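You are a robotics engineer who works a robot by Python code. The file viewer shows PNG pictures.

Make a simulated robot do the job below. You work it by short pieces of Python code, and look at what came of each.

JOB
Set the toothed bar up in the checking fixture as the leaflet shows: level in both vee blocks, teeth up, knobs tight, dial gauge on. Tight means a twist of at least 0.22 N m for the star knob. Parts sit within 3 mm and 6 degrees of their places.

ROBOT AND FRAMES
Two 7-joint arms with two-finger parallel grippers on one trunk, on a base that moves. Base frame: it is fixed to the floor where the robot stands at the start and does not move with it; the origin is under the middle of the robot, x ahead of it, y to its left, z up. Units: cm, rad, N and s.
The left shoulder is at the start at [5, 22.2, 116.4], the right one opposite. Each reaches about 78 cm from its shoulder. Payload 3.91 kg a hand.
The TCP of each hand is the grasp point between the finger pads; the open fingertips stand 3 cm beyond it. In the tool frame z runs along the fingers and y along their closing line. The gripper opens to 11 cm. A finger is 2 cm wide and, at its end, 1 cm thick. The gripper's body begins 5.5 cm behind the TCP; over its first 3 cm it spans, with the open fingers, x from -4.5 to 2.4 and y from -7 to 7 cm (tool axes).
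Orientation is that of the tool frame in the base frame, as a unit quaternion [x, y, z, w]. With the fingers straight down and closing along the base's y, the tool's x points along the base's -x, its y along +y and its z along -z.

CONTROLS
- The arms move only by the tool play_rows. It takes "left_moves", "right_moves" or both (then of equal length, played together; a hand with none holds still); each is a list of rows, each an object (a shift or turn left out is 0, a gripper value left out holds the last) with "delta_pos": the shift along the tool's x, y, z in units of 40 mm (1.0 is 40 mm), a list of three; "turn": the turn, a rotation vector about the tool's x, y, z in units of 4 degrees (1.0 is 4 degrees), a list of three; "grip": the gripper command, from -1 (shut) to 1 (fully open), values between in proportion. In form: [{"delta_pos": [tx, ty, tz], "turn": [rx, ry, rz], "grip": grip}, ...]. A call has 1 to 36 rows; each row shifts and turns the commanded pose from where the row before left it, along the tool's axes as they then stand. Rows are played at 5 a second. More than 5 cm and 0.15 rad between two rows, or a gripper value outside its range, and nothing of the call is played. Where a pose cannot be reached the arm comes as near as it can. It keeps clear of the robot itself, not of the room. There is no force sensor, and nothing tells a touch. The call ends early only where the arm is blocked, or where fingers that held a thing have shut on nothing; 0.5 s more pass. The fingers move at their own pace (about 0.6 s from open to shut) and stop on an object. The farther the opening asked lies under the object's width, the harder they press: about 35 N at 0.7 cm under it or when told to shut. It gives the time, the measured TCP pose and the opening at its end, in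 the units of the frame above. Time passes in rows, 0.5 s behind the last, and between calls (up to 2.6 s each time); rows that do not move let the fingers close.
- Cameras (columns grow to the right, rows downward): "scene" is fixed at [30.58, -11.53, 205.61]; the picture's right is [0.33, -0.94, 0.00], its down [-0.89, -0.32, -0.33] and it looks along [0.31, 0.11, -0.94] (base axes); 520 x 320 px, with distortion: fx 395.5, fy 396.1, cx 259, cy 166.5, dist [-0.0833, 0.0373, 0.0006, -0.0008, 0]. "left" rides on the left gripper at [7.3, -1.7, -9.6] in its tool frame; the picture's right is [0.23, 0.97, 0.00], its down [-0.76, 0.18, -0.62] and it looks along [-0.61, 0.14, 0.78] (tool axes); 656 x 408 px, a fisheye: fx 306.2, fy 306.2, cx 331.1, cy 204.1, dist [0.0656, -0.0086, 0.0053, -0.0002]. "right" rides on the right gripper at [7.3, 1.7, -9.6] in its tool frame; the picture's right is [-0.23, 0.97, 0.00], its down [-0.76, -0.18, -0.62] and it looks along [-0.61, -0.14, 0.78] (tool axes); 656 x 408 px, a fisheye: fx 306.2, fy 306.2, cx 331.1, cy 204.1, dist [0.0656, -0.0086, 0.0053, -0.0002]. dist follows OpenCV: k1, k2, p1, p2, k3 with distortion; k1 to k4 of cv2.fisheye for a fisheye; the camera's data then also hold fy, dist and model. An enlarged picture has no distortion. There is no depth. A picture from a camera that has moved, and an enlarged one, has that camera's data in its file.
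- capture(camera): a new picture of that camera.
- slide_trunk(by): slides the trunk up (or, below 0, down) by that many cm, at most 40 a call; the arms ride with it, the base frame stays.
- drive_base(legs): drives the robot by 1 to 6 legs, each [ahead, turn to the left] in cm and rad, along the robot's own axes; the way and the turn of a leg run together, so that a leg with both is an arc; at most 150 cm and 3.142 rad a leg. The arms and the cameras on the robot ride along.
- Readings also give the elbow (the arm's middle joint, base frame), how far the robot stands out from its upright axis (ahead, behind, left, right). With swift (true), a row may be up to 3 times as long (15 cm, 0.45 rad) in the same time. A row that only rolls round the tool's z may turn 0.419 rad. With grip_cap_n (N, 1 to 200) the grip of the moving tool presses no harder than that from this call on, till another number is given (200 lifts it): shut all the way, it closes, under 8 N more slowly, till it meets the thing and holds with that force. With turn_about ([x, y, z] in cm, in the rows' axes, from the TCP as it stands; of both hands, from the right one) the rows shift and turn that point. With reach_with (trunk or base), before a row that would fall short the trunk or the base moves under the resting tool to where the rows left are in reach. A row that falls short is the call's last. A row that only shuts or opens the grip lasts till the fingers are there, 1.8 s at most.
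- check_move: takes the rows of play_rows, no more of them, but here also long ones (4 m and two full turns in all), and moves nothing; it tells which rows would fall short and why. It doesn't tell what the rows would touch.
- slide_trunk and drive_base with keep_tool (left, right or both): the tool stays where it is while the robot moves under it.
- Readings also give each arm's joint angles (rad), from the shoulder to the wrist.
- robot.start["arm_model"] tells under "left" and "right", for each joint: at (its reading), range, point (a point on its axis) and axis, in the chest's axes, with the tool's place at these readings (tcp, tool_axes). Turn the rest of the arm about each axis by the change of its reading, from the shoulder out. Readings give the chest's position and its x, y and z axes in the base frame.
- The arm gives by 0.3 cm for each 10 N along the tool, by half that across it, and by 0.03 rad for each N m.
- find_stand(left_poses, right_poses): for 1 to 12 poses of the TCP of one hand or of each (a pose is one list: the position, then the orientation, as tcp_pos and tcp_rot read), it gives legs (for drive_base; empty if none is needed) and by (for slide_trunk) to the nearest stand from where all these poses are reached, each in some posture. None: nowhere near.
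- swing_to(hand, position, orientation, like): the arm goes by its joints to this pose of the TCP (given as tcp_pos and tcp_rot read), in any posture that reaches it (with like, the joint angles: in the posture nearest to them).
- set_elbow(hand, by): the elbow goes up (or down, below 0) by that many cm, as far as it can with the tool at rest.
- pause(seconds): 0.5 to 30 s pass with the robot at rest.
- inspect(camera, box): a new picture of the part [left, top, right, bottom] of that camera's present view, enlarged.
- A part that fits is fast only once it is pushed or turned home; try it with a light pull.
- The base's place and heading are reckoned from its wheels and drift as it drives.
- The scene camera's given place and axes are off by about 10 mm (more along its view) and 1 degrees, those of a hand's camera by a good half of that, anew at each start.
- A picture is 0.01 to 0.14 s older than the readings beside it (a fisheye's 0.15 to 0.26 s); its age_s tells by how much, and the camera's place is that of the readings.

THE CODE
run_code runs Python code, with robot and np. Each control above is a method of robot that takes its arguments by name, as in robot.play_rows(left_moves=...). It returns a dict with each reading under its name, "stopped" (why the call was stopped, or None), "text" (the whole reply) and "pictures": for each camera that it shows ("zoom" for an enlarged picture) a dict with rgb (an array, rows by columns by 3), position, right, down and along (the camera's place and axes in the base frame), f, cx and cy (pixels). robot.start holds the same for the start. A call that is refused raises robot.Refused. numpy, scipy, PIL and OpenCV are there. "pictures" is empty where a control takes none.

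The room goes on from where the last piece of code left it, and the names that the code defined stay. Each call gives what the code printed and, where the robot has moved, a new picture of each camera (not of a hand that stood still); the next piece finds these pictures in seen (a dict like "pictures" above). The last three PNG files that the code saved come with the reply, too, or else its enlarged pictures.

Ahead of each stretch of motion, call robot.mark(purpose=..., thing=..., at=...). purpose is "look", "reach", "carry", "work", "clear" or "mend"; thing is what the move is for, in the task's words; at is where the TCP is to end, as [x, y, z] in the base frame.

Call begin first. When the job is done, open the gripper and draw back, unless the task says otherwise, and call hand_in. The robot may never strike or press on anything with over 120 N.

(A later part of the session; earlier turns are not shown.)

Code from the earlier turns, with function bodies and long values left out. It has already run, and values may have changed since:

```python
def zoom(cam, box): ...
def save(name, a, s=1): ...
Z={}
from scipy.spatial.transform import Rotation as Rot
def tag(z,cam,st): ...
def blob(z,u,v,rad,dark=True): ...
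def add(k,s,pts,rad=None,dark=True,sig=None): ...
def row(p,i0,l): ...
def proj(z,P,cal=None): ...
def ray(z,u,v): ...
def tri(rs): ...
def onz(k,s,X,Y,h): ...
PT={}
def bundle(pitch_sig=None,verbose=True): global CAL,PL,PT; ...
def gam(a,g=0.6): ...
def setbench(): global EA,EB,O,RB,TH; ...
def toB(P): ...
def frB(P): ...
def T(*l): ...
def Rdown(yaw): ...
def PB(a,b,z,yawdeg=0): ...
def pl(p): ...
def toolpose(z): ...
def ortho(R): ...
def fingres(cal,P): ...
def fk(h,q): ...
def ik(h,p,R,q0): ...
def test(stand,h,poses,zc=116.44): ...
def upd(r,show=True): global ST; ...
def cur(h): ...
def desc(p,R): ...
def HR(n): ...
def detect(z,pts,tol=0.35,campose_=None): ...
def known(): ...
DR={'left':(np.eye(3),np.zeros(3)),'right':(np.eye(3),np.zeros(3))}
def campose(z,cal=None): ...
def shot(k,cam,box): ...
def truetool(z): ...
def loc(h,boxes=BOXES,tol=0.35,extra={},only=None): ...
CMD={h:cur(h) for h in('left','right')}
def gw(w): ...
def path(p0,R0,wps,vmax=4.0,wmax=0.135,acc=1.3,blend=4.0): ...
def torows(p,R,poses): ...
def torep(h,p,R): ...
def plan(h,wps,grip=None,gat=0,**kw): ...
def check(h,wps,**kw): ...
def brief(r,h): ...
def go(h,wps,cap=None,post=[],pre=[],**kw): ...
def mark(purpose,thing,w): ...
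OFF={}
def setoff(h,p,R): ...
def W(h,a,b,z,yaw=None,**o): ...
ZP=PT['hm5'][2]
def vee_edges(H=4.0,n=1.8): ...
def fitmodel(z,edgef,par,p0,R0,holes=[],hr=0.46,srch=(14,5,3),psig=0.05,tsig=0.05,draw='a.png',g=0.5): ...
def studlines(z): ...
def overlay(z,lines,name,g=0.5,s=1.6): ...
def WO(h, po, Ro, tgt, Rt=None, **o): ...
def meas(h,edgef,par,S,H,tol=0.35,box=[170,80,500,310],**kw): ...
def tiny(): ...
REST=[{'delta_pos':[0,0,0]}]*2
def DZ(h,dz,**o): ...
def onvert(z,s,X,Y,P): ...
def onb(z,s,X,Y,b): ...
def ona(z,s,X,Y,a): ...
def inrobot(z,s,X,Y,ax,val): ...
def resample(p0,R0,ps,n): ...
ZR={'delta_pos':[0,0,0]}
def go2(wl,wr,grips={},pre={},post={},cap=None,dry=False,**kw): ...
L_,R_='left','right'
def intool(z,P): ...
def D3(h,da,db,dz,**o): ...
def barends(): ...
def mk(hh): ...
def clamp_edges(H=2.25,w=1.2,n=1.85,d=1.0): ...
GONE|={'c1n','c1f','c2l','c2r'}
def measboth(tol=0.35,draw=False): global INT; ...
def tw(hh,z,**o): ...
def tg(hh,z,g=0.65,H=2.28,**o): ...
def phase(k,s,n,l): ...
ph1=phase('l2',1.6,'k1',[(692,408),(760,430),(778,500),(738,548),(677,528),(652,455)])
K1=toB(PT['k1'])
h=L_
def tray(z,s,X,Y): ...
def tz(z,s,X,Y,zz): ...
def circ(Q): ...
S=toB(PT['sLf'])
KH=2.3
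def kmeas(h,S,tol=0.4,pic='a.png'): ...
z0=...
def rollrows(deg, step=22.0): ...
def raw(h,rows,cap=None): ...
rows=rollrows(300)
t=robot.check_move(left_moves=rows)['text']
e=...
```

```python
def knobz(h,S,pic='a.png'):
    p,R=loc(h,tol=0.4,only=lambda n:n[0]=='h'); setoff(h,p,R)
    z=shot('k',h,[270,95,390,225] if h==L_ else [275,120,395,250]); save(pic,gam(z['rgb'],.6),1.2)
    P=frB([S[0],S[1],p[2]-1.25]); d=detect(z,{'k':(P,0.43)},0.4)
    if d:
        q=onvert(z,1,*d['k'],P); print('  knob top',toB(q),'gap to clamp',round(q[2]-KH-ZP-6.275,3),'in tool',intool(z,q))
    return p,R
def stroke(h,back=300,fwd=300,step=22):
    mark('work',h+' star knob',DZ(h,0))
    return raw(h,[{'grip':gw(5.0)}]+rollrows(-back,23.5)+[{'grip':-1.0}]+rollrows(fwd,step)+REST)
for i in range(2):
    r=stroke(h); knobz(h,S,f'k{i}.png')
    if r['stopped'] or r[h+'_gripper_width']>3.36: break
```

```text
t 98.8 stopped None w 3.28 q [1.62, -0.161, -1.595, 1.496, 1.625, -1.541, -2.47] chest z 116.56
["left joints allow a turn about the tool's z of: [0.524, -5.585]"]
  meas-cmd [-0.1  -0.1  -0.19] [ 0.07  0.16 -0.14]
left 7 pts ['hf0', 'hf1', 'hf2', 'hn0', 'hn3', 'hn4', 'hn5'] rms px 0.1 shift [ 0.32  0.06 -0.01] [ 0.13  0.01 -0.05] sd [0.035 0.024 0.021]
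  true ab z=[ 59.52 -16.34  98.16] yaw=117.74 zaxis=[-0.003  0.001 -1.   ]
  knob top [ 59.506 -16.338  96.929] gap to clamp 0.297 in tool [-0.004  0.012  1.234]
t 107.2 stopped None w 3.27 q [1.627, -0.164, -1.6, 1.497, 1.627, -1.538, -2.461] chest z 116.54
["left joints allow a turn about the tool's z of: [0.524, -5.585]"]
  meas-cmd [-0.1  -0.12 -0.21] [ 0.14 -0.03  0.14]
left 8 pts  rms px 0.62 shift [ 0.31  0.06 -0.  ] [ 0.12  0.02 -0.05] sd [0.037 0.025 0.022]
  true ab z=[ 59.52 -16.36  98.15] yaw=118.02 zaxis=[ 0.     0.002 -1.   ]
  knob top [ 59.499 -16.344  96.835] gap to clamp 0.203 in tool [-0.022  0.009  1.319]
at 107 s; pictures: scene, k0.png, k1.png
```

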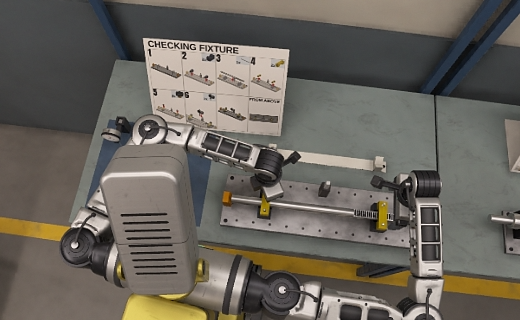

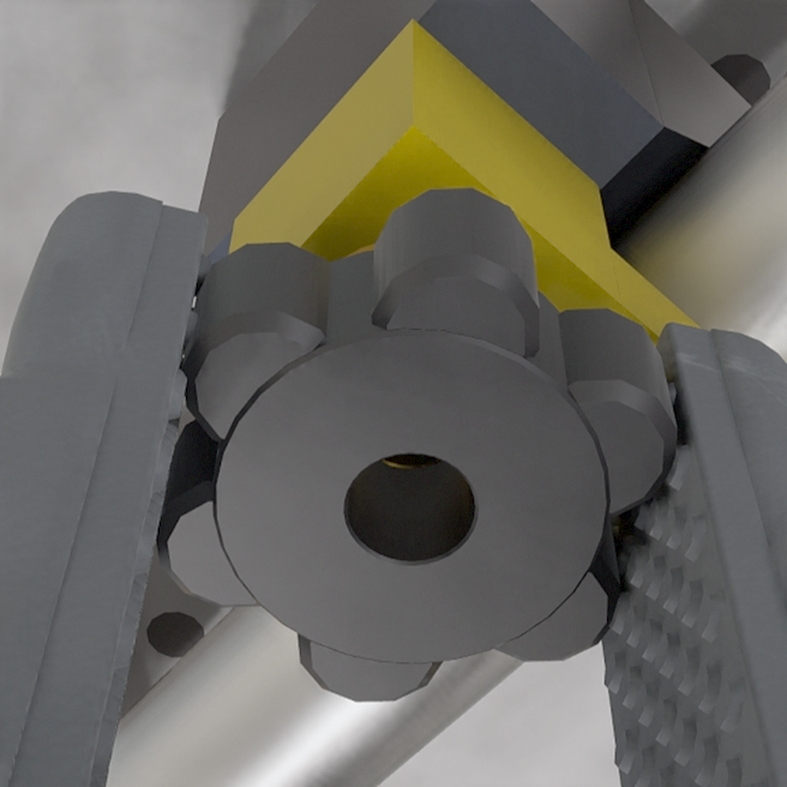

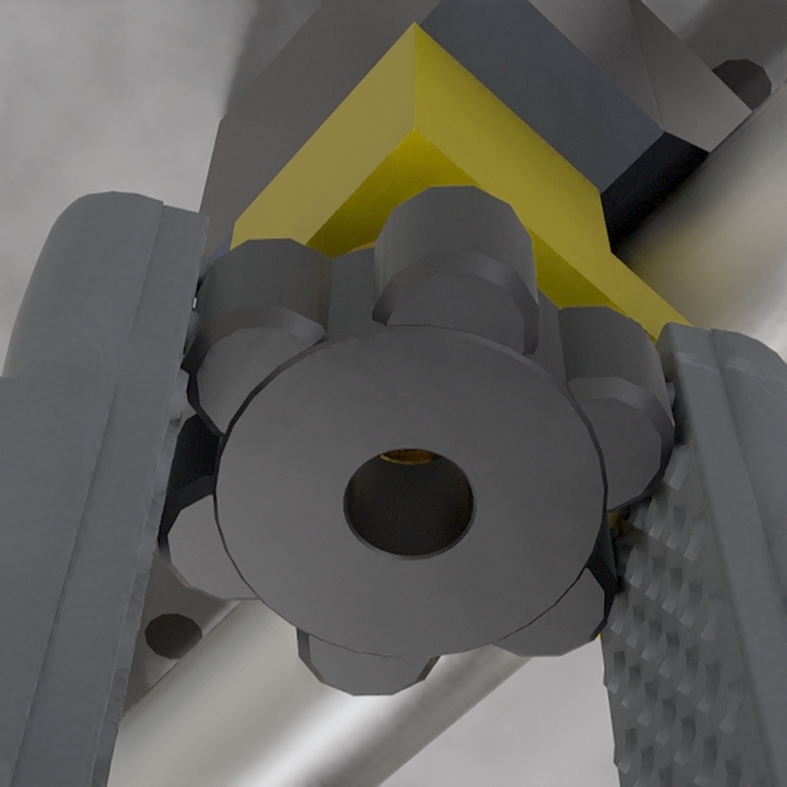

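```python
r=stroke(h); knobz(h,S)
```

```text
t 115.6 stopped None w 3.27 q [1.625, -0.161, -1.6, 1.499, 1.628, -1.536, -2.464] chest z 116.46
["left joints allow a turn about the tool's z of: [0.524, -5.585]"]
  meas-cmd [ 0.04 -0.07 -0.31] [ 0.09  0.02 -0.05]
left 8 pts  rms px 0.99 shift [ 0.17  0.05 -0.01] [ 0.15  0.04 -0.04] sd [0.037 0.023 0.022]
  true ab z=[ 59.5  -16.32  98.05] yaw=117.84 zaxis=[-0.001  0.001 -1.   ]
  knob top [ 59.503 -16.34   96.729] gap to clamp 0.097 in tool [0.017 0.009 1.32 ]
at 116 s; pictures: scene, a.png
```

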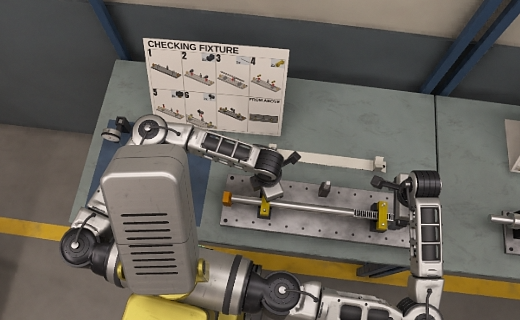

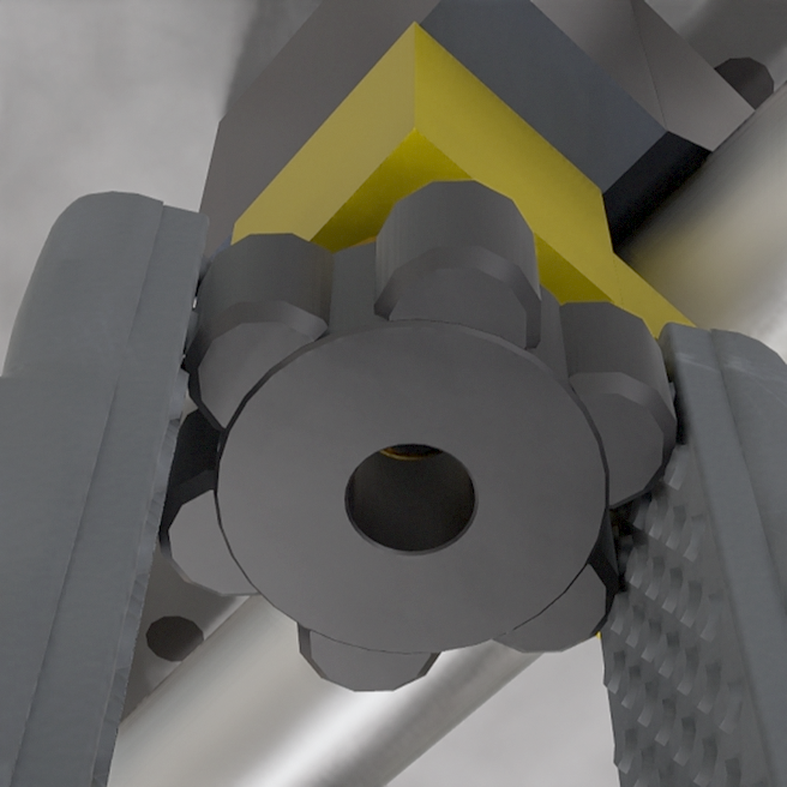

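```python
def lag(h):
    p,R=cur(h); return float(np.degrees((R*CMD[h][1].inv()).as_rotvec()[2]))
r=stroke(h,300,150); done=150
while done<320 and r[h+'_gripper_width']<3.34 and lag(h)<0.75 and not r['stopped']:
    r=raw(h,rollrows(25)+[ZR]); done+=25
print('turned',done,'lag',lag(h)); knobz(h,S)
```

```text
t 122.6 stopped None w 3.23 q [1.686, -0.164, -1.656, 1.496, 1.696, -1.471, 0.145] chest z 116.48
["left joints allow a turn about the tool's z of: [3.142, -2.967]"]
  meas-cmd [-0.02 -0.18 -0.32] [-0.02  0.28 -0.07]
t 123.6 stopped None w 3.23 q [1.665, -0.166, -1.635, 1.492, 1.672, -1.496, -0.286] chest z 116.49
["left joints allow a turn about the tool's z of: [2.618, -3.316]"]
  meas-cmd [-0.18 -0.17 -0.2 ] [0.23 0.24 0.23]
t 124.5 stopped None w 3.23 q [1.662, -0.166, -1.63, 1.492, 1.67, -1.504, -0.721] chest z 116.33
["left joints allow a turn about the tool's z of: [2.269, -3.84]"]
  meas-cmd [-0.13 -0.16 -0.22] [0.37 0.24 0.23]
t 125.3 stopped None w 3.23 q [1.66, -0.168, -1.63, 1.491, 1.669, -1.504, -1.152] chest z 116.35
["left joints allow a turn about the tool's z of: [1.745, -4.189]"]
  meas-cmd [-0.16 -0.08 -0.19] [0.31 0.14 0.48]
t 126.3 stopped None w 3.23 q [1.641, -0.166, -1.613, 1.492, 1.649, -1.525, -1.583] chest z 116.34
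["left joints allow a turn about the tool's z of: [1.396, -4.712]"]
  meas-cmd [-0.17 -0.12 -0.23] [0.34 0.12 0.75]
turned 250 lag 0.7527635424921116
left 13 pts  rms px 0.2 shift [ 0.37  0.08 -0.03] [-0.03  0.15  2.52] sd [0.027 0.012 0.015]
  true ab z=[ 59.5  -16.34  98.11] yaw=171.20 zaxis=[-0.005  0.002 -1.   ]
at 126 s; pictures: scene, left, a.png
```

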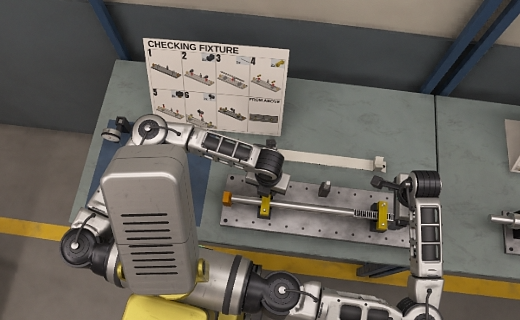

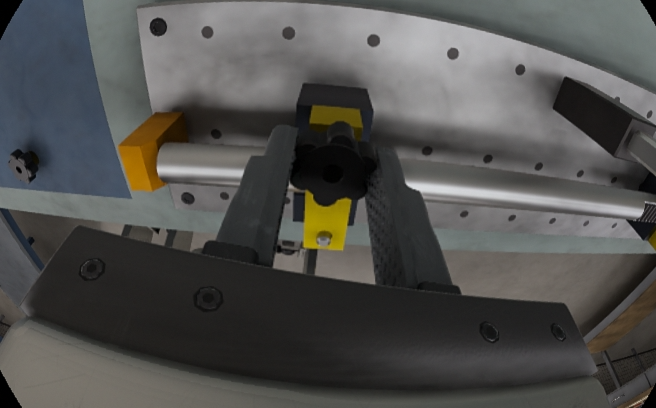

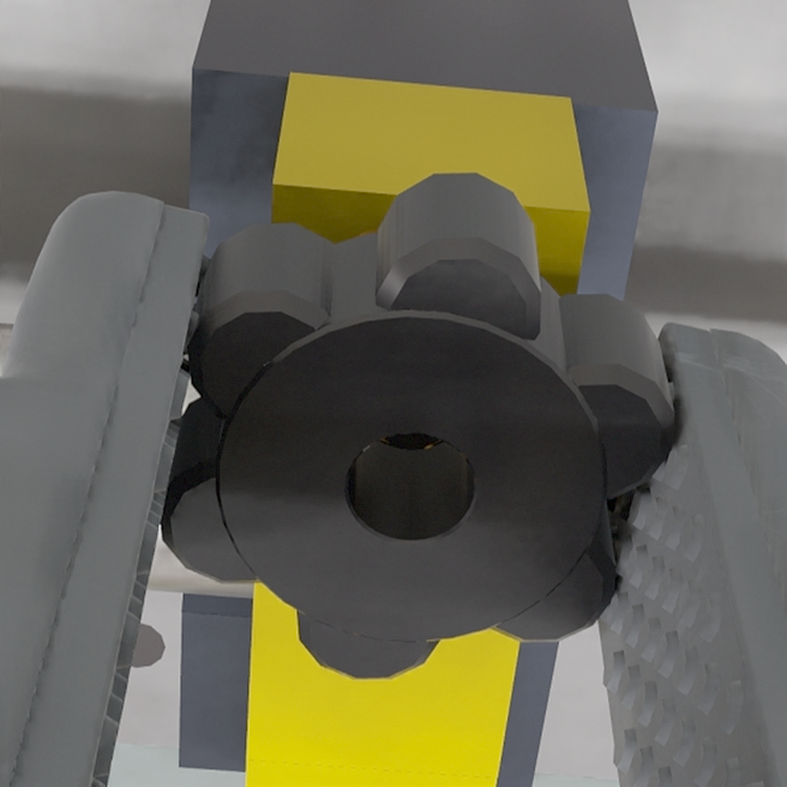

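```python
for i in range(4):
    r=raw(h,rollrows(15)+REST); done+=15
    if r[h+'_gripper_width']>3.32 or lag(h)>0.9 or r['stopped']: break
print('turned',done,'lag',lag(h)); DR[h]=Z['bl']['D']; knobz(h,S)
```

```text
t 127.1 stopped None w 3.27 q [1.628, -0.164, -1.6, 1.492, 1.637, -1.536, -1.836] chest z 116.34
["left joints allow a turn about the tool's z of: [1.047, -4.887]"]
  meas-cmd [-0.07 -0.15 -0.12] [0.22 0.29 1.18]
turned 265 lag 1.1802594206045907
left 12 pts  rms px 0.21 shift [ 0.33  0.11 -0.14] [0.04 0.1  0.17] sd [0.026 0.013 0.014]
  true ab z=[ 59.56 -16.34  98.1 ] yaw=154.27 zaxis=[-0.007  0.002 -1.   ]
  knob top [ 59.508 -16.332  96.63 ] gap to clamp -0.002 in tool [-0.038  0.007  1.473]
at 127 s; pictures: scene, left, a.png
```

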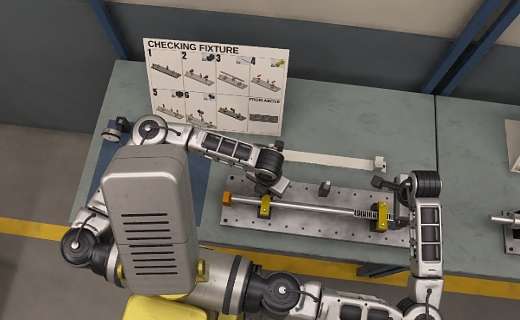

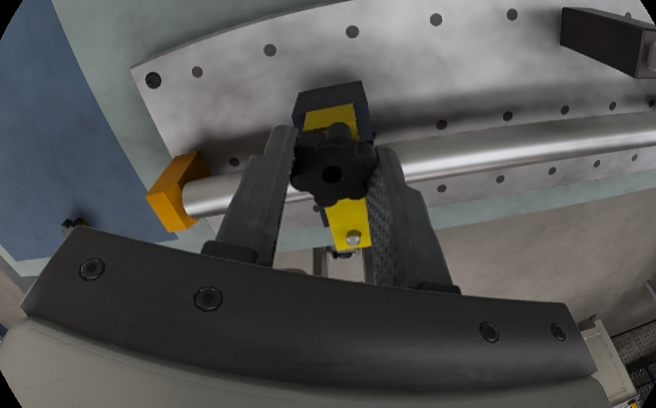

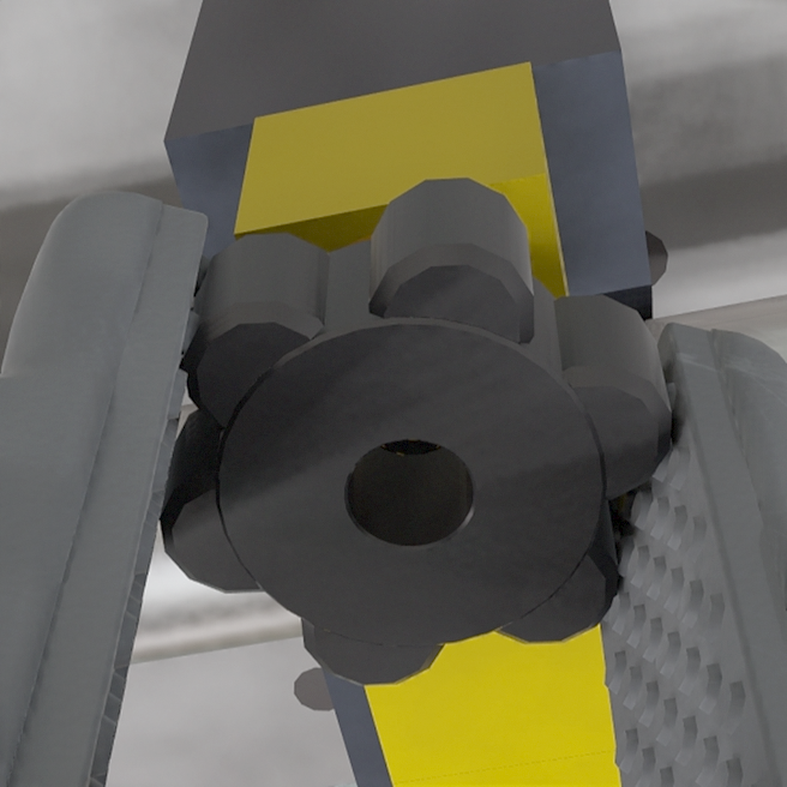

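```python
OFF[L_]=(frB([0.22,0.05,-0.15]),Rot.identity())
G=np.array([77.12,32.73]); K1y=ph1[0]-60
wl=[DZ(L_,8,blend=3.5),W(L_,72,15,107,None,blend=8),W(L_,G[0],G[1],106,-180)]
wr=[W(R_,56,-10,106,None,blend=8),W(R_,K1[0],K1[1],101,K1y,blend=3),W(R_,K1[0],K1[1],94,K1y)]
mark('reach','near star knob',W(R_,K1[0],K1[1],89.45))
r=go2(wl,wr,grips={R_:(gw(5.5),0.5)},pre={L_:[{'grip':gw(5.2)}]},post={L_:REST})
h=R_
if r:
    p,R=loc(h,tol=0.6); setoff(h,p,R)
    shot('k',h,[270,95,390,205]); save('a.png',gam(Z['k']['rgb'],.7),1.2)
```

```text
25 every row is in reach
t 132.5 stopped None w 5.16 q [1.7, 1.108, -1.461, 1.562, 1.628, -1.796, -2.574] chest z 116.53
["left joints allow a turn about the tool's z of: [0.349, -5.585]", "right joints allow a turn about the tool's z of: [3.491, -2.443]"]
  meas-cmd [-0.13  0.16 -0.09] [ 0.03 -0.03  0.15]
t 132.5 stopped None w 5.51 q [1.527, -0.33, -1.662, 1.623, -1.623, 1.492, -0.457] chest z 116.53
["left joints allow a turn about the tool's z of: [0.349, -5.585]", "right joints allow a turn about the tool's z of: [3.491, -2.443]"]
  meas-cmd [ 0.21 -0.22 -0.01] [ 0.1  -0.32  0.09]
right 1 pts ['k1'] rms px 0.1 shift [ 0.16  0.28 -0.  ] [ 0.   -0.    0.08] sd [0.312 0.301 0.2  ]
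  true ab z=[52.66 14.89 93.83] yaw=-47.41 zaxis=[ 0.005  0.006 -1.   ]
at 133 s; pictures: scene, right, left, a.png
```

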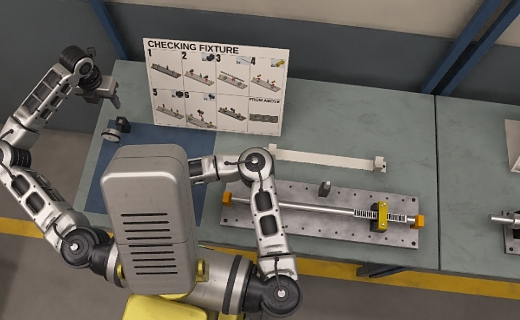

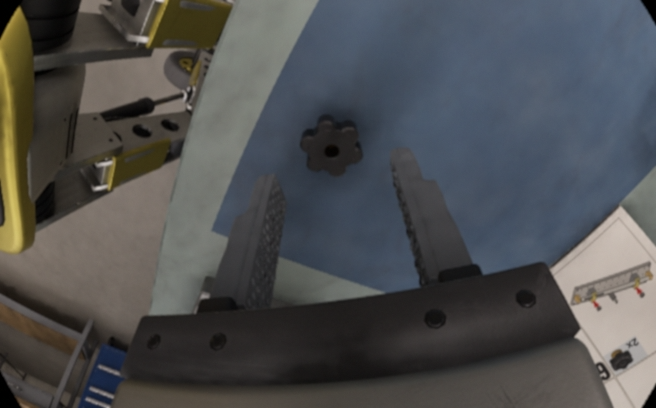

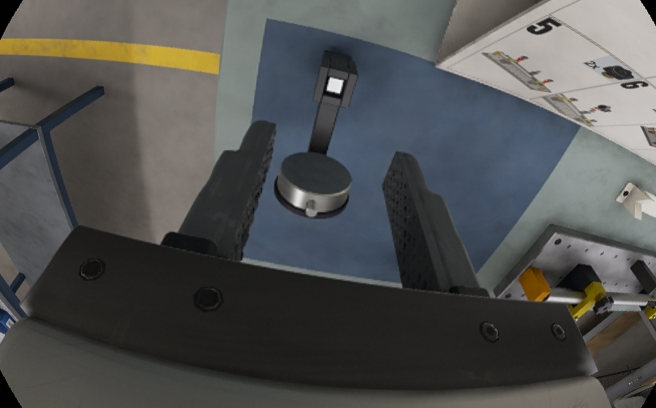

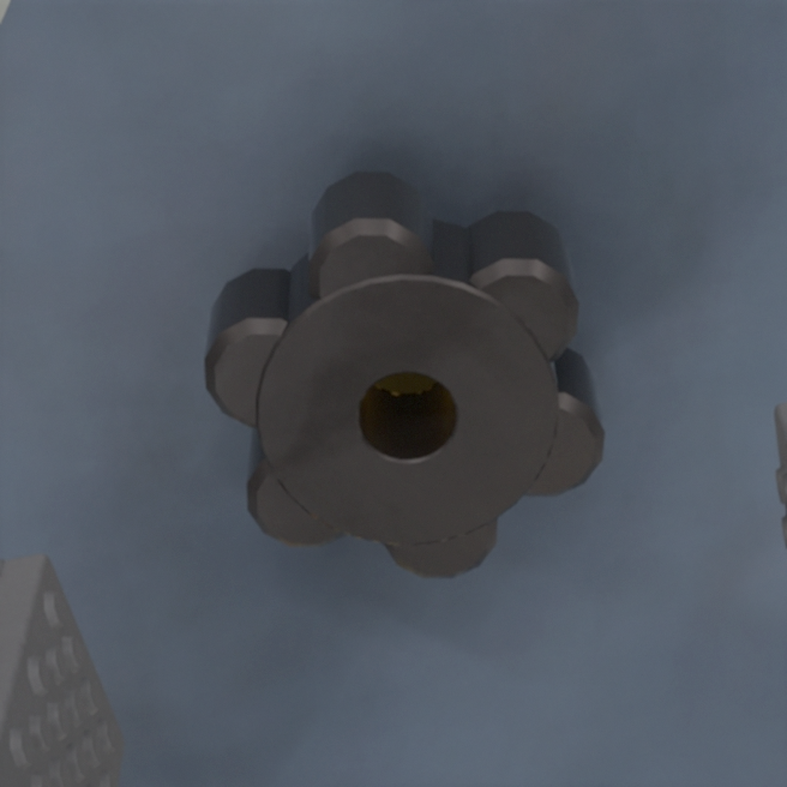

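```python
print(circ([toB(onz('k',1.2,*q,K1[2])) for q in((258,418),(559,400),(410,274),(412,544))]))
r=go(h,[W(h,K1[0],K1[1],89.5,K1y,v=1.8)],post=[ZR,{'grip':-1.0},ZR],cap=200)
shot('k',h,[275,120,395,250]); save('a.png',gam(Z['k']['rgb'],.6),1.6)
```

```text
(array([52.586, 14.829]), np.float64(1.3484991434749385))
t 134.5 stopped None w 3.22 q [1.457, -0.34, -1.761, 1.588, -1.679, 1.424, -0.469] chest z 116.53
["right joints allow a turn about the tool's z of: [3.491, -2.443]"]
  meas-cmd [ 0.31 -0.18  0.04] [-0.02 -0.06  0.25]
at 135 s; pictures: scene, right, a.png
```

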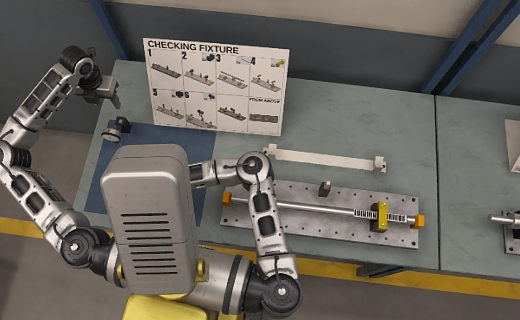

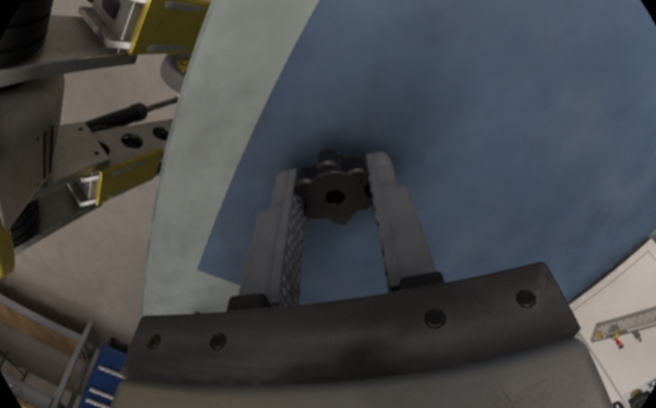

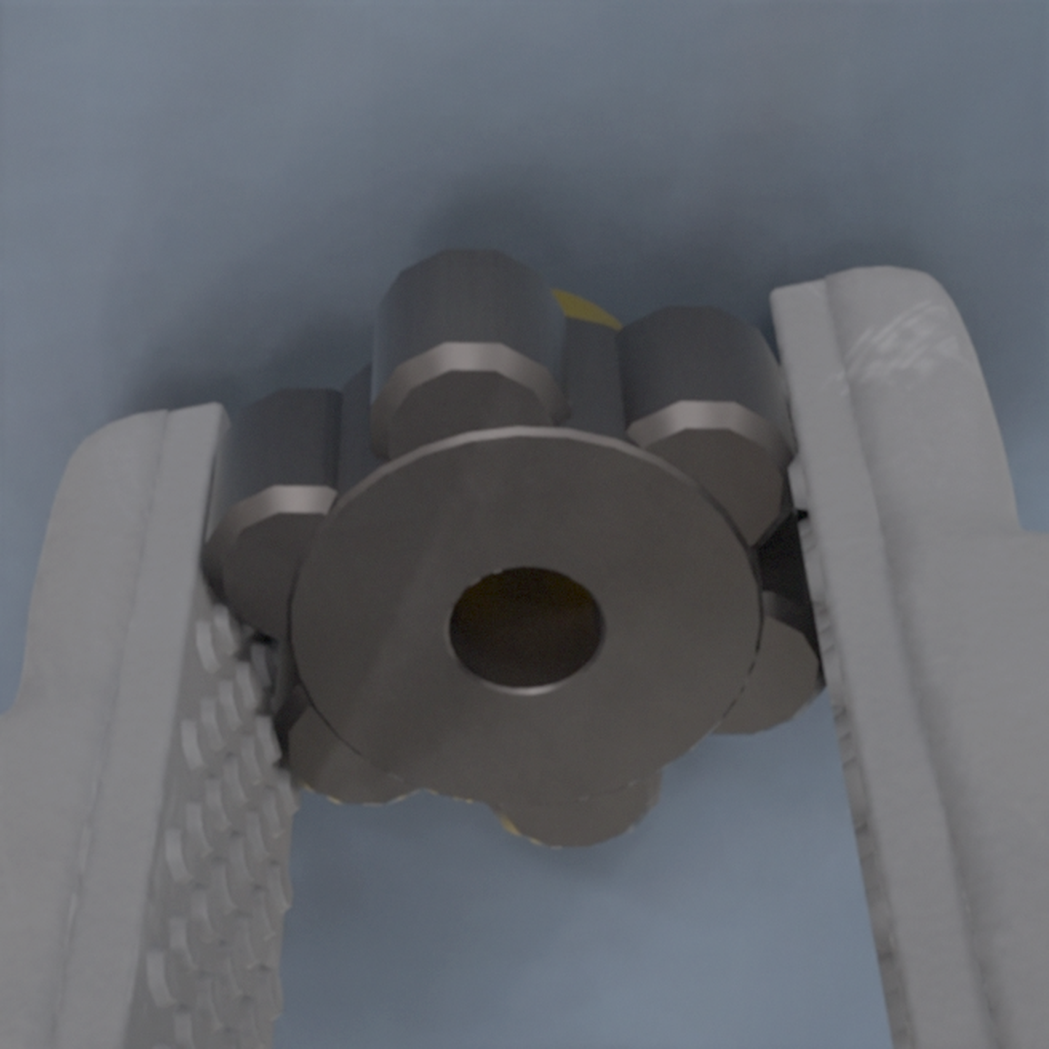

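```python
rim=((289,625),(762,605),(520,425),(530,806))
for zz in(1.1,1.2,1.3,1.4): print(zz,circ([tz(Z['k'],1.6,*q,zz) for q in rim]),circ([tz(Z['k'],1.6,*q,zz) for q in((446,630),(606,628),(525,566),(528,694))]))
zz=1.28; KT=np.r_[circ([tz(Z['k'],1.6,*q,zz) for q in rim])[0],zz]
GONE.add('k1'); S=toB(PT['sRf']); zh=S[2]+KH+KT[2]
wps=[DZ(h,14,blend=6),W(h,58,-15,104.5,None,blend=10),W(h,S[0],S[1],104.5,-18,blend=2.5),W(h,S[0],S[1],zh+0.6,-18,v=1.5)]
rows,ps=plan(h,wps); t=robot.check_move(right_moves=rows)['text']; print(len(rows),t)
if 'every row' in t:
    mark('carry','near star knob',W(h,S[0],S[1],zh))
    r=go(h,wps,post=REST); p,R,e=kmeas(h,S,0.6)
```

```text
1.1 (array([0.242, 0.018]), np.float64(1.3264452329447345)) (array([0.215, 0.015]), np.float64(0.4490131576242009))
1.2 (array([0.166, 0.003]), np.float64(1.3389476799785418)) (array([ 0.139, -0.001]), np.float64(0.45324534383230863))
1.3 (array([ 0.09 , -0.013]), np.float64(1.3514501270123487)) (array([ 0.063, -0.016]), np.float64(0.45747753004041664))
1.4 (array([ 0.014, -0.028]), np.float64(1.363952574046157)) (array([-0.013, -0.031]), np.float64(0.46170971624852486))
25 every row is in reach
t 140.0 stopped None w 3.22 q [1.332, 1.515, -1.244, 1.744, -1.573, 1.663, -2.702] chest z 116.53
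["right joints allow a turn about the tool's z of: [5.585, -0.175]"]
  meas-cmd [ 0.19 -0.2   0.03] [-0.25 -0.11  0.21]
right 6 pts ['hf6', 'hf7', 'hf8', 'hn10', 'hn8', 'hn9'] rms px 0.08 shift [ 0.1   0.17 -0.06] [ 0.09 -0.02 -0.09] sd [0.055 0.041 0.024]
  true ab z=[ 59.42 -50.43  99.77] yaw=-18.05 zaxis=[-0.003 -0.005 -1.   ]
  knob bottom - stud top [-0.199 -0.087  0.579]
at 140 s; pictures: scene, right, a.png
```

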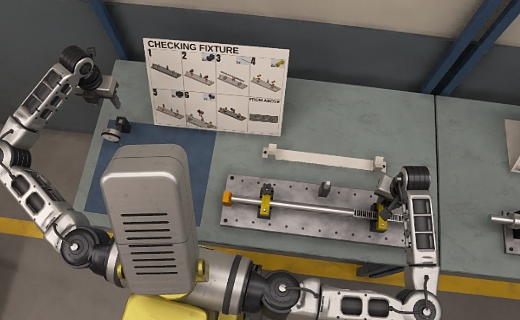

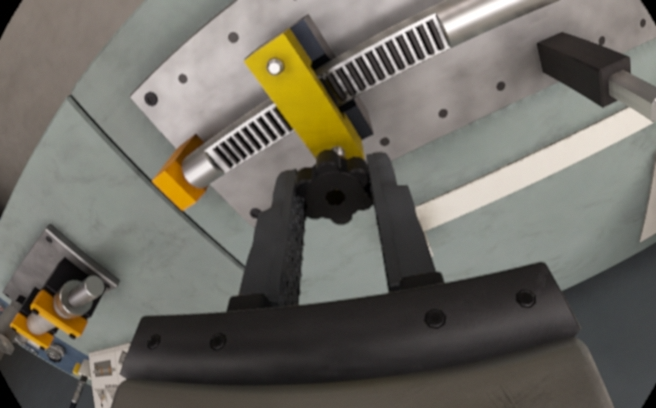

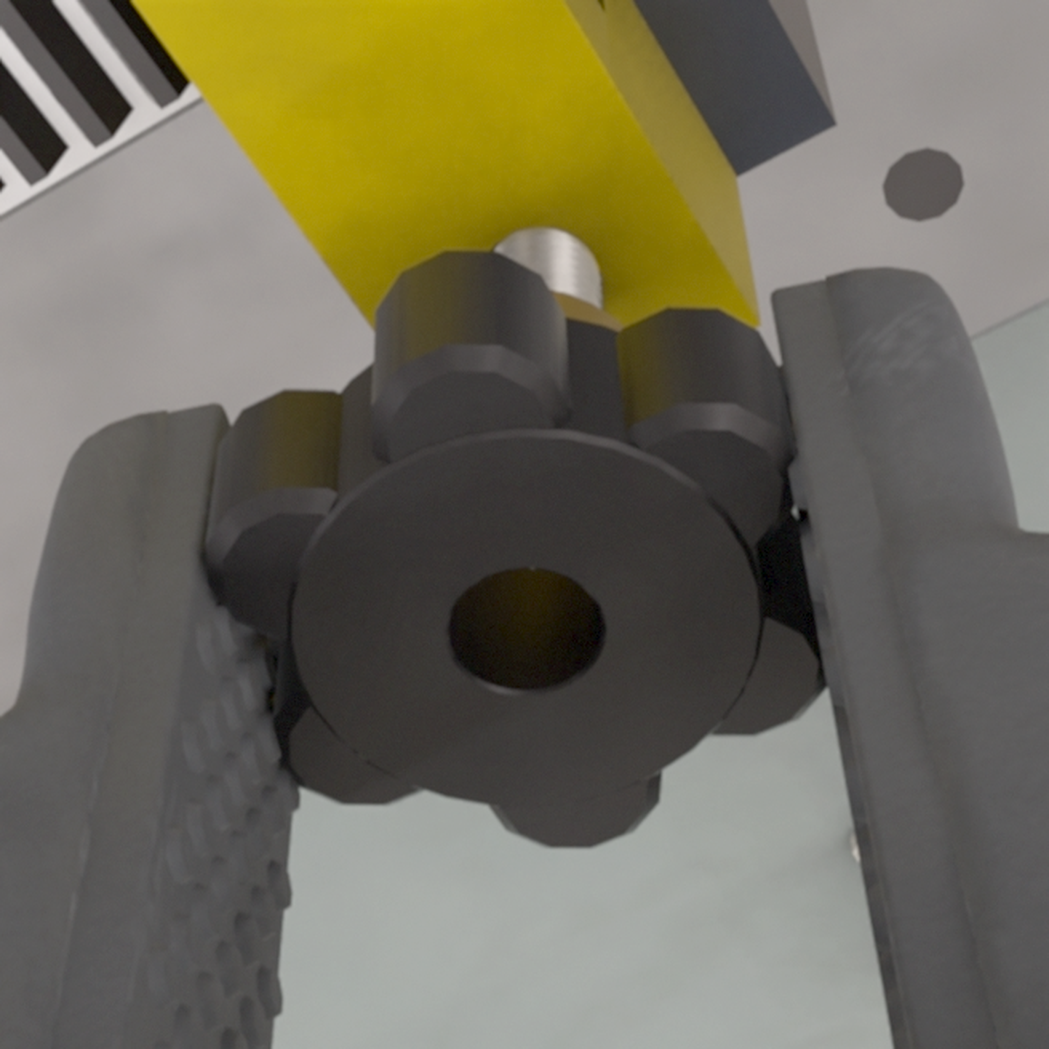

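```python
r=go(h,[D3(h,-.9*e[0],-.9*e[1],0.18-e[2])],post=REST); p,R,e=kmeas(h,S)
if np.hypot(*e[:2])<0.14:
    z0=CMD[h][0][2]-e[2]
    r=go(h,[D3(h,-.65*e[0],-.65*e[1],0.08-e[2],v=0.2,blend=0.03),D3(h,-.65*e[0],-.65*e[1],-1.0-e[2],v=0.25)],post=REST); p,R,e=kmeas(h,S)
    print('cmd depth',CMD[h][0][2]-z0)
```

```text
t 140.9 stopped None w 3.22 q [1.325, 1.508, -1.248, 1.742, -1.576, 1.655, -2.698] chest z 116.53
["right joints allow a turn about the tool's z of: [5.585, -0.175]"]
  meas-cmd [ 0.2  -0.04 -0.11] [-0.1  -0.14  0.16]
right 5 pts ['hf6', 'hf7', 'hf8', 'hn10', 'hn9'] rms px 0.04 shift [0.08 0.04 0.09] [-0.03  0.04 -0.09] sd [0.057 0.048 0.023]
  true ab z=[ 59.6  -50.31  99.39] yaw=-18.09 zaxis=[-0.004 -0.004 -1.   ]
  knob bottom - stud top [-0.019  0.032  0.198]
t 142.6 stopped None w 3.22 q [1.304, 1.51, -1.258, 1.74, -1.581, 1.621, -2.7] chest z 116.53
["right joints allow a turn about the tool's z of: [5.585, -0.175]"]
  meas-cmd [0.19 0.02 0.16] [ 0.04 -0.11  0.03]
right 4 pts ['hf6', 'hf7', 'hn10', 'hn9'] rms px 0.03 shift [ 0.13 -0.04  0.01] [-0.02  0.01  0.03] sd [0.06  0.055 0.023]
  true ab z=[ 59.64 -50.36  98.38] yaw=-18.11 zaxis=[-0.004 -0.002 -1.   ]
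  knob bottom - stud top [ 0.019 -0.003 -0.81 ]
cmd depth -1.0
at 143 s; pictures: scene, right, a.png
```

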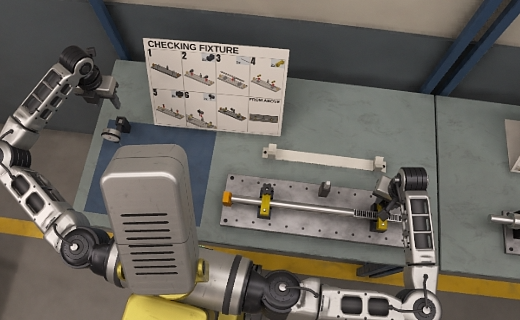

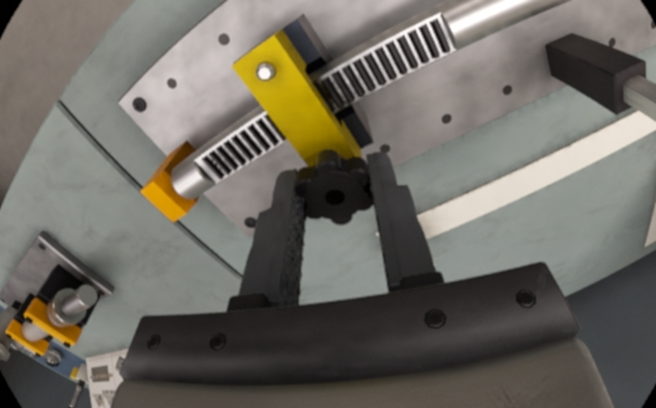

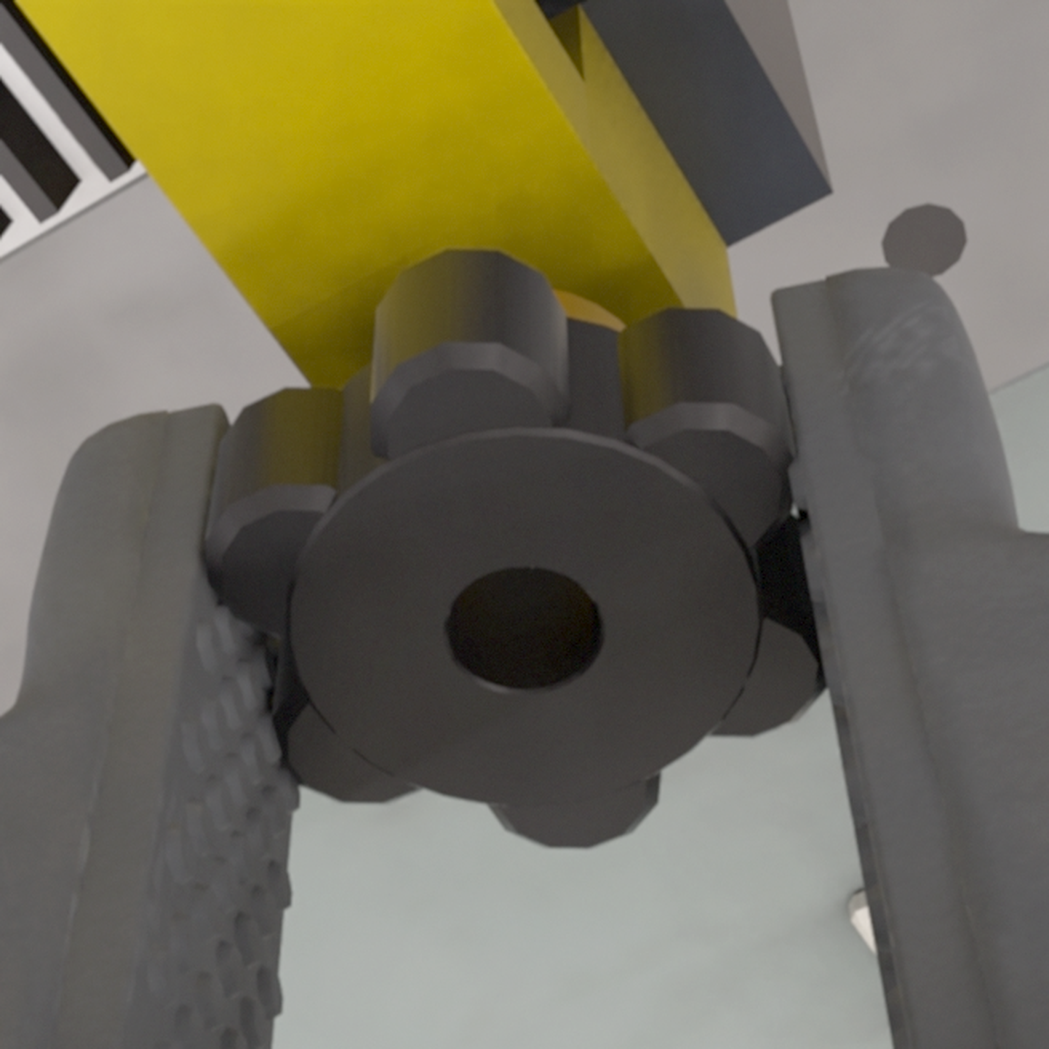

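```python
w=D3(h,-0.1,0.02,-0.05); rows=torows(*CMD[h],[(w[0],w[1])])+rollrows(300); t=robot.check_move(right_moves=rows)['text']; print(t)
if 'every row' in t:
    mark('work','right star knob',DZ(h,-0.2))
    r=raw(h,rows+REST,cap=16); p,R,e=kmeas(h,S); knobz(h,S)
```

```text
every row is in reach
t 146.3 stopped None w 3.27 q [1.159, 1.513, -1.122, 1.749, -1.587, 1.609, 2.543] chest z 116.84
["right joints allow a turn about the tool's z of: [0.349, -5.411]"]
  meas-cmd [0.23 0.25 0.24] [ 0.17 -0.35 -0.15]
right 13 pts  rms px 0.08 shift [ 0.12 -0.17 -0.12] [-0.03 -0.02  0.23] sd [0.025 0.009 0.012]
  true ab z=[ 59.57 -50.24  98.28] yaw=41.91 zaxis=[ 0.001  0.001 -1.   ]
  knob bottom - stud top [-0.002  0.021 -0.913]
right 13 pts  rms px 0.08 shift [ 0.12 -0.17 -0.12] [-0.03 -0.02  0.23] sd [0.025 0.009 0.012]
  true ab z=[ 59.57 -50.24  98.28] yaw=41.91 zaxis=[ 0.001  0.001 -1.   ]
  knob top [ 59.499 -50.323  97.029] gap to clamp 0.397 in tool [ 0.112 -0.012  1.248]
at 146 s; pictures: scene, right, a.png
```

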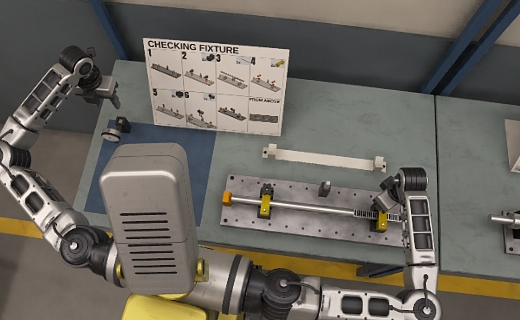

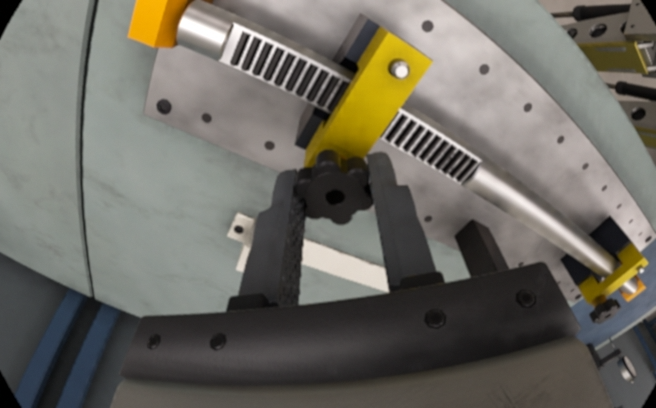

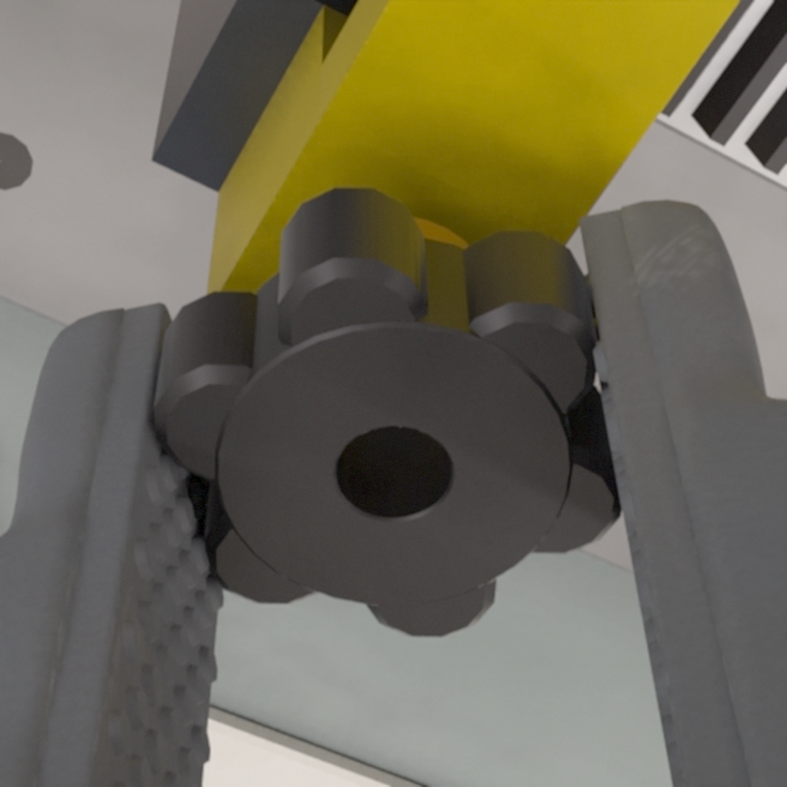

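```python
for i in range(3):
    r=stroke(h); knobz(h,S,'a.png')
    if r['stopped'] or r[h+'_gripper_width']>3.34 or lag(h)>0.75: break
```

```text
t 155.3 stopped None w 3.27 q [0.906, 1.506, -0.871, 1.752, -1.606, 1.616, 2.538] chest z 117.04
["right joints allow a turn about the tool's z of: [0.349, -5.411]"]
  meas-cmd [ 0.05 -0.13 -0.16] [-0.11 -0.13  0.29]
right 13 pts  rms px 0.09 shift [0.19 0.1  0.04] [ 0.1  -0.08 -0.08] sd [0.024 0.009 0.012]
  true ab z=[ 59.46 -50.35  98.04] yaw=42.04 zaxis=[-0.002 -0.002 -1.   ]
  knob top [ 59.501 -50.327  96.933] gap to clamp 0.301 in tool [-0.047 -0.011  1.105]
t 163.7 stopped None w 3.27 q [0.777, 1.496, -0.728, 1.751, -1.616, 1.63, 2.539] chest z 117.25
["right joints allow a turn about the tool's z of: [0.349, -5.411]"]
  meas-cmd [0.14 0.13 0.16] [ 0.06 -0.24  0.01]
right 13 pts  rms px 0.09 shift [ 0.12 -0.13 -0.09] [-0.03 -0.    0.25] sd [0.025 0.009 0.012]
  true ab z=[ 59.49 -50.32  98.23] yaw=42.10 zaxis=[-0.001 -0.001 -1.   ]
  knob top [ 59.5   -50.325  96.826] gap to clamp 0.193 in tool [-0.003 -0.011  1.402]
t 172.6 stopped None w 3.27 q [0.724, 1.489, -0.672, 1.749, -1.623, 1.637, 2.534] chest z 117.34
["right joints allow a turn about the tool's z of: [0.349, -5.411]"]
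  meas-cmd [0.18 0.01 0.15] [ 0.03 -0.16  0.23]
right 13 pts  rms px 0.09 shift [ 0.1  -0.   -0.04] [-0.   -0.02 -0.03] sd [0.025 0.01  0.012]
  true ab z=[ 59.5  -50.31  98.27] yaw=42.04 zaxis=[-0.003 -0.001 -1.   ]
  knob top [ 59.5   -50.325  96.721] gap to clamp 0.089 in tool [ 0.011 -0.011  1.545]
at 173 s; pictures: scene, a.png
```

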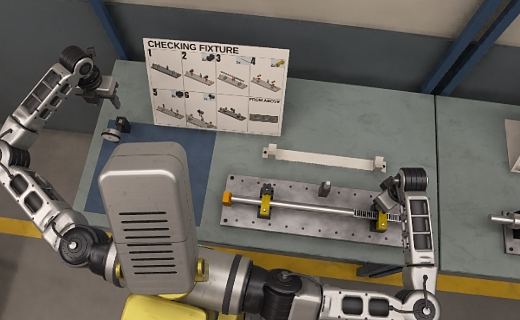

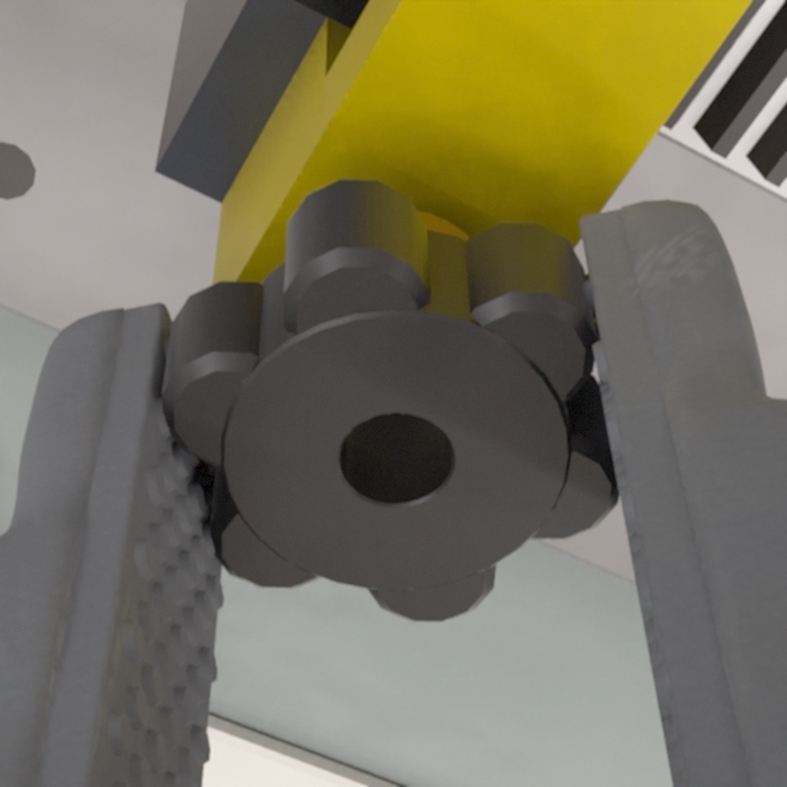

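```python
r=stroke(h,300,230); done=230
while done<312 and r[h+'_gripper_width']<3.34 and lag(h)<1.05 and not r['stopped']:
    r=raw(h,rollrows(16)+REST); done+=16
print('turned',done,'lag',lag(h),'cmd yaw',(-18-done+180)%360-180); knobz(h,S); print(r['right_elbow'])
```

```text
t 180.4 stopped None w 3.27 q [0.703, 1.491, -0.653, 1.747, -1.62, 1.634, 1.314] chest z 117.35
["right joints allow a turn about the tool's z of: [1.571, -4.189]"]
  meas-cmd [0.01 0.06 0.08] [ 0.2  -0.32  0.03]
t 181.7 stopped None w 3.27 q [0.7, 1.491, -0.649, 1.752, -1.623, 1.634, 1.595] chest z 117.35
["right joints allow a turn about the tool's z of: [1.396, -4.538]"]
  meas-cmd [-0.05  0.03  0.03] [-0.05 -0.29  0.19]
t 182.6 stopped None w 3.24 q [0.696, 1.489, -0.644, 1.749, -1.623, 1.634, 1.857] chest z 117.35
["right joints allow a turn about the tool's z of: [1.047, -4.887]"]
  meas-cmd [ 0.11 -0.04  0.13] [-0.04 -0.25  1.06]
turned 262 lag 1.059880502930537 cmd yaw 80
right 10 pts  rms px 3.47 shift [ 0.16  0.01 -0.06] [0.02 0.04 0.05] sd [0.032 0.022 0.02 ]
  true ab z=[ 59.5  -50.34  98.23] yaw=80.94 zaxis=[-0.002 -0.002 -1.   ]
  knob top [ 59.509 -50.338  96.65 ] gap to clamp 0.017 in tool [-0.011 -0.009  1.58 ]
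[41.19, -44.08, 115.72]
at 183 s; pictures: scene, right, a.png
```

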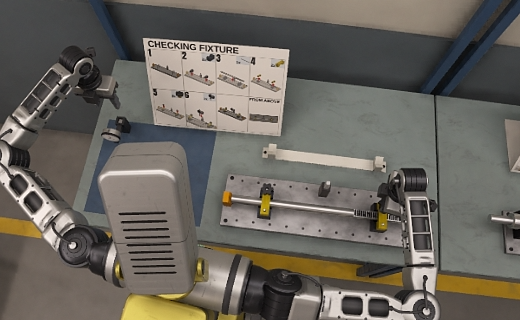

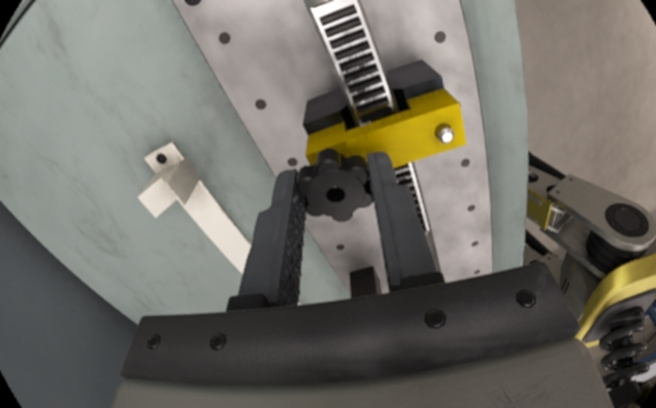

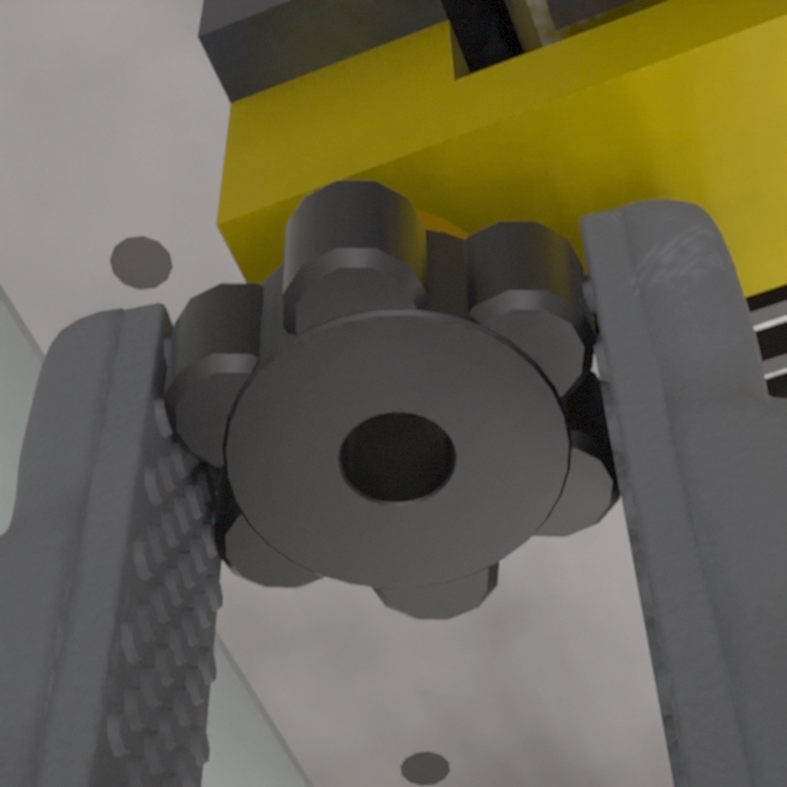

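```python
r=raw(h,rollrows(3)+REST); done+=3
print('lag',lag(h),'cmd yaw',(-18-done+180)%360-180); knobz(h,S)
DR[L_]=Z['bl']['D']
shot('g2',L_,[260,35,400,225]); save('b.png',gam(Z['g2']['rgb'],.6),1.6)
shot('g3',L_,[300,42,372,114]); save('c.png',gam(Z['g3']['rgb'],.6),1.6)
```

```text
t 183.5 stopped None w 3.25 q [0.695, 1.489, -0.644, 1.747, -1.623, 1.634, 1.908] chest z 117.35
["right joints allow a turn about the tool's z of: [1.047, -4.887]"]
  meas-cmd [0.02 0.11 0.08] [ 0.01 -0.24  1.09]
lag 1.086976862409955 cmd yaw 77
right 8 pts  rms px 0.07 shift [ 0.24 -0.16 -0.  ] [ 0.04 -0.01 -0.03] sd [0.034 0.021 0.02 ]
  true ab z=[ 59.49 -50.37  98.23] yaw=77.89 zaxis=[-0.001 -0.001 -1.   ]
  knob top [ 59.505 -50.336  96.649] gap to clamp 0.017 in tool [-0.04  -0.013  1.582]
at 184 s; pictures: scene, right, a.png, b.png, c.png
```

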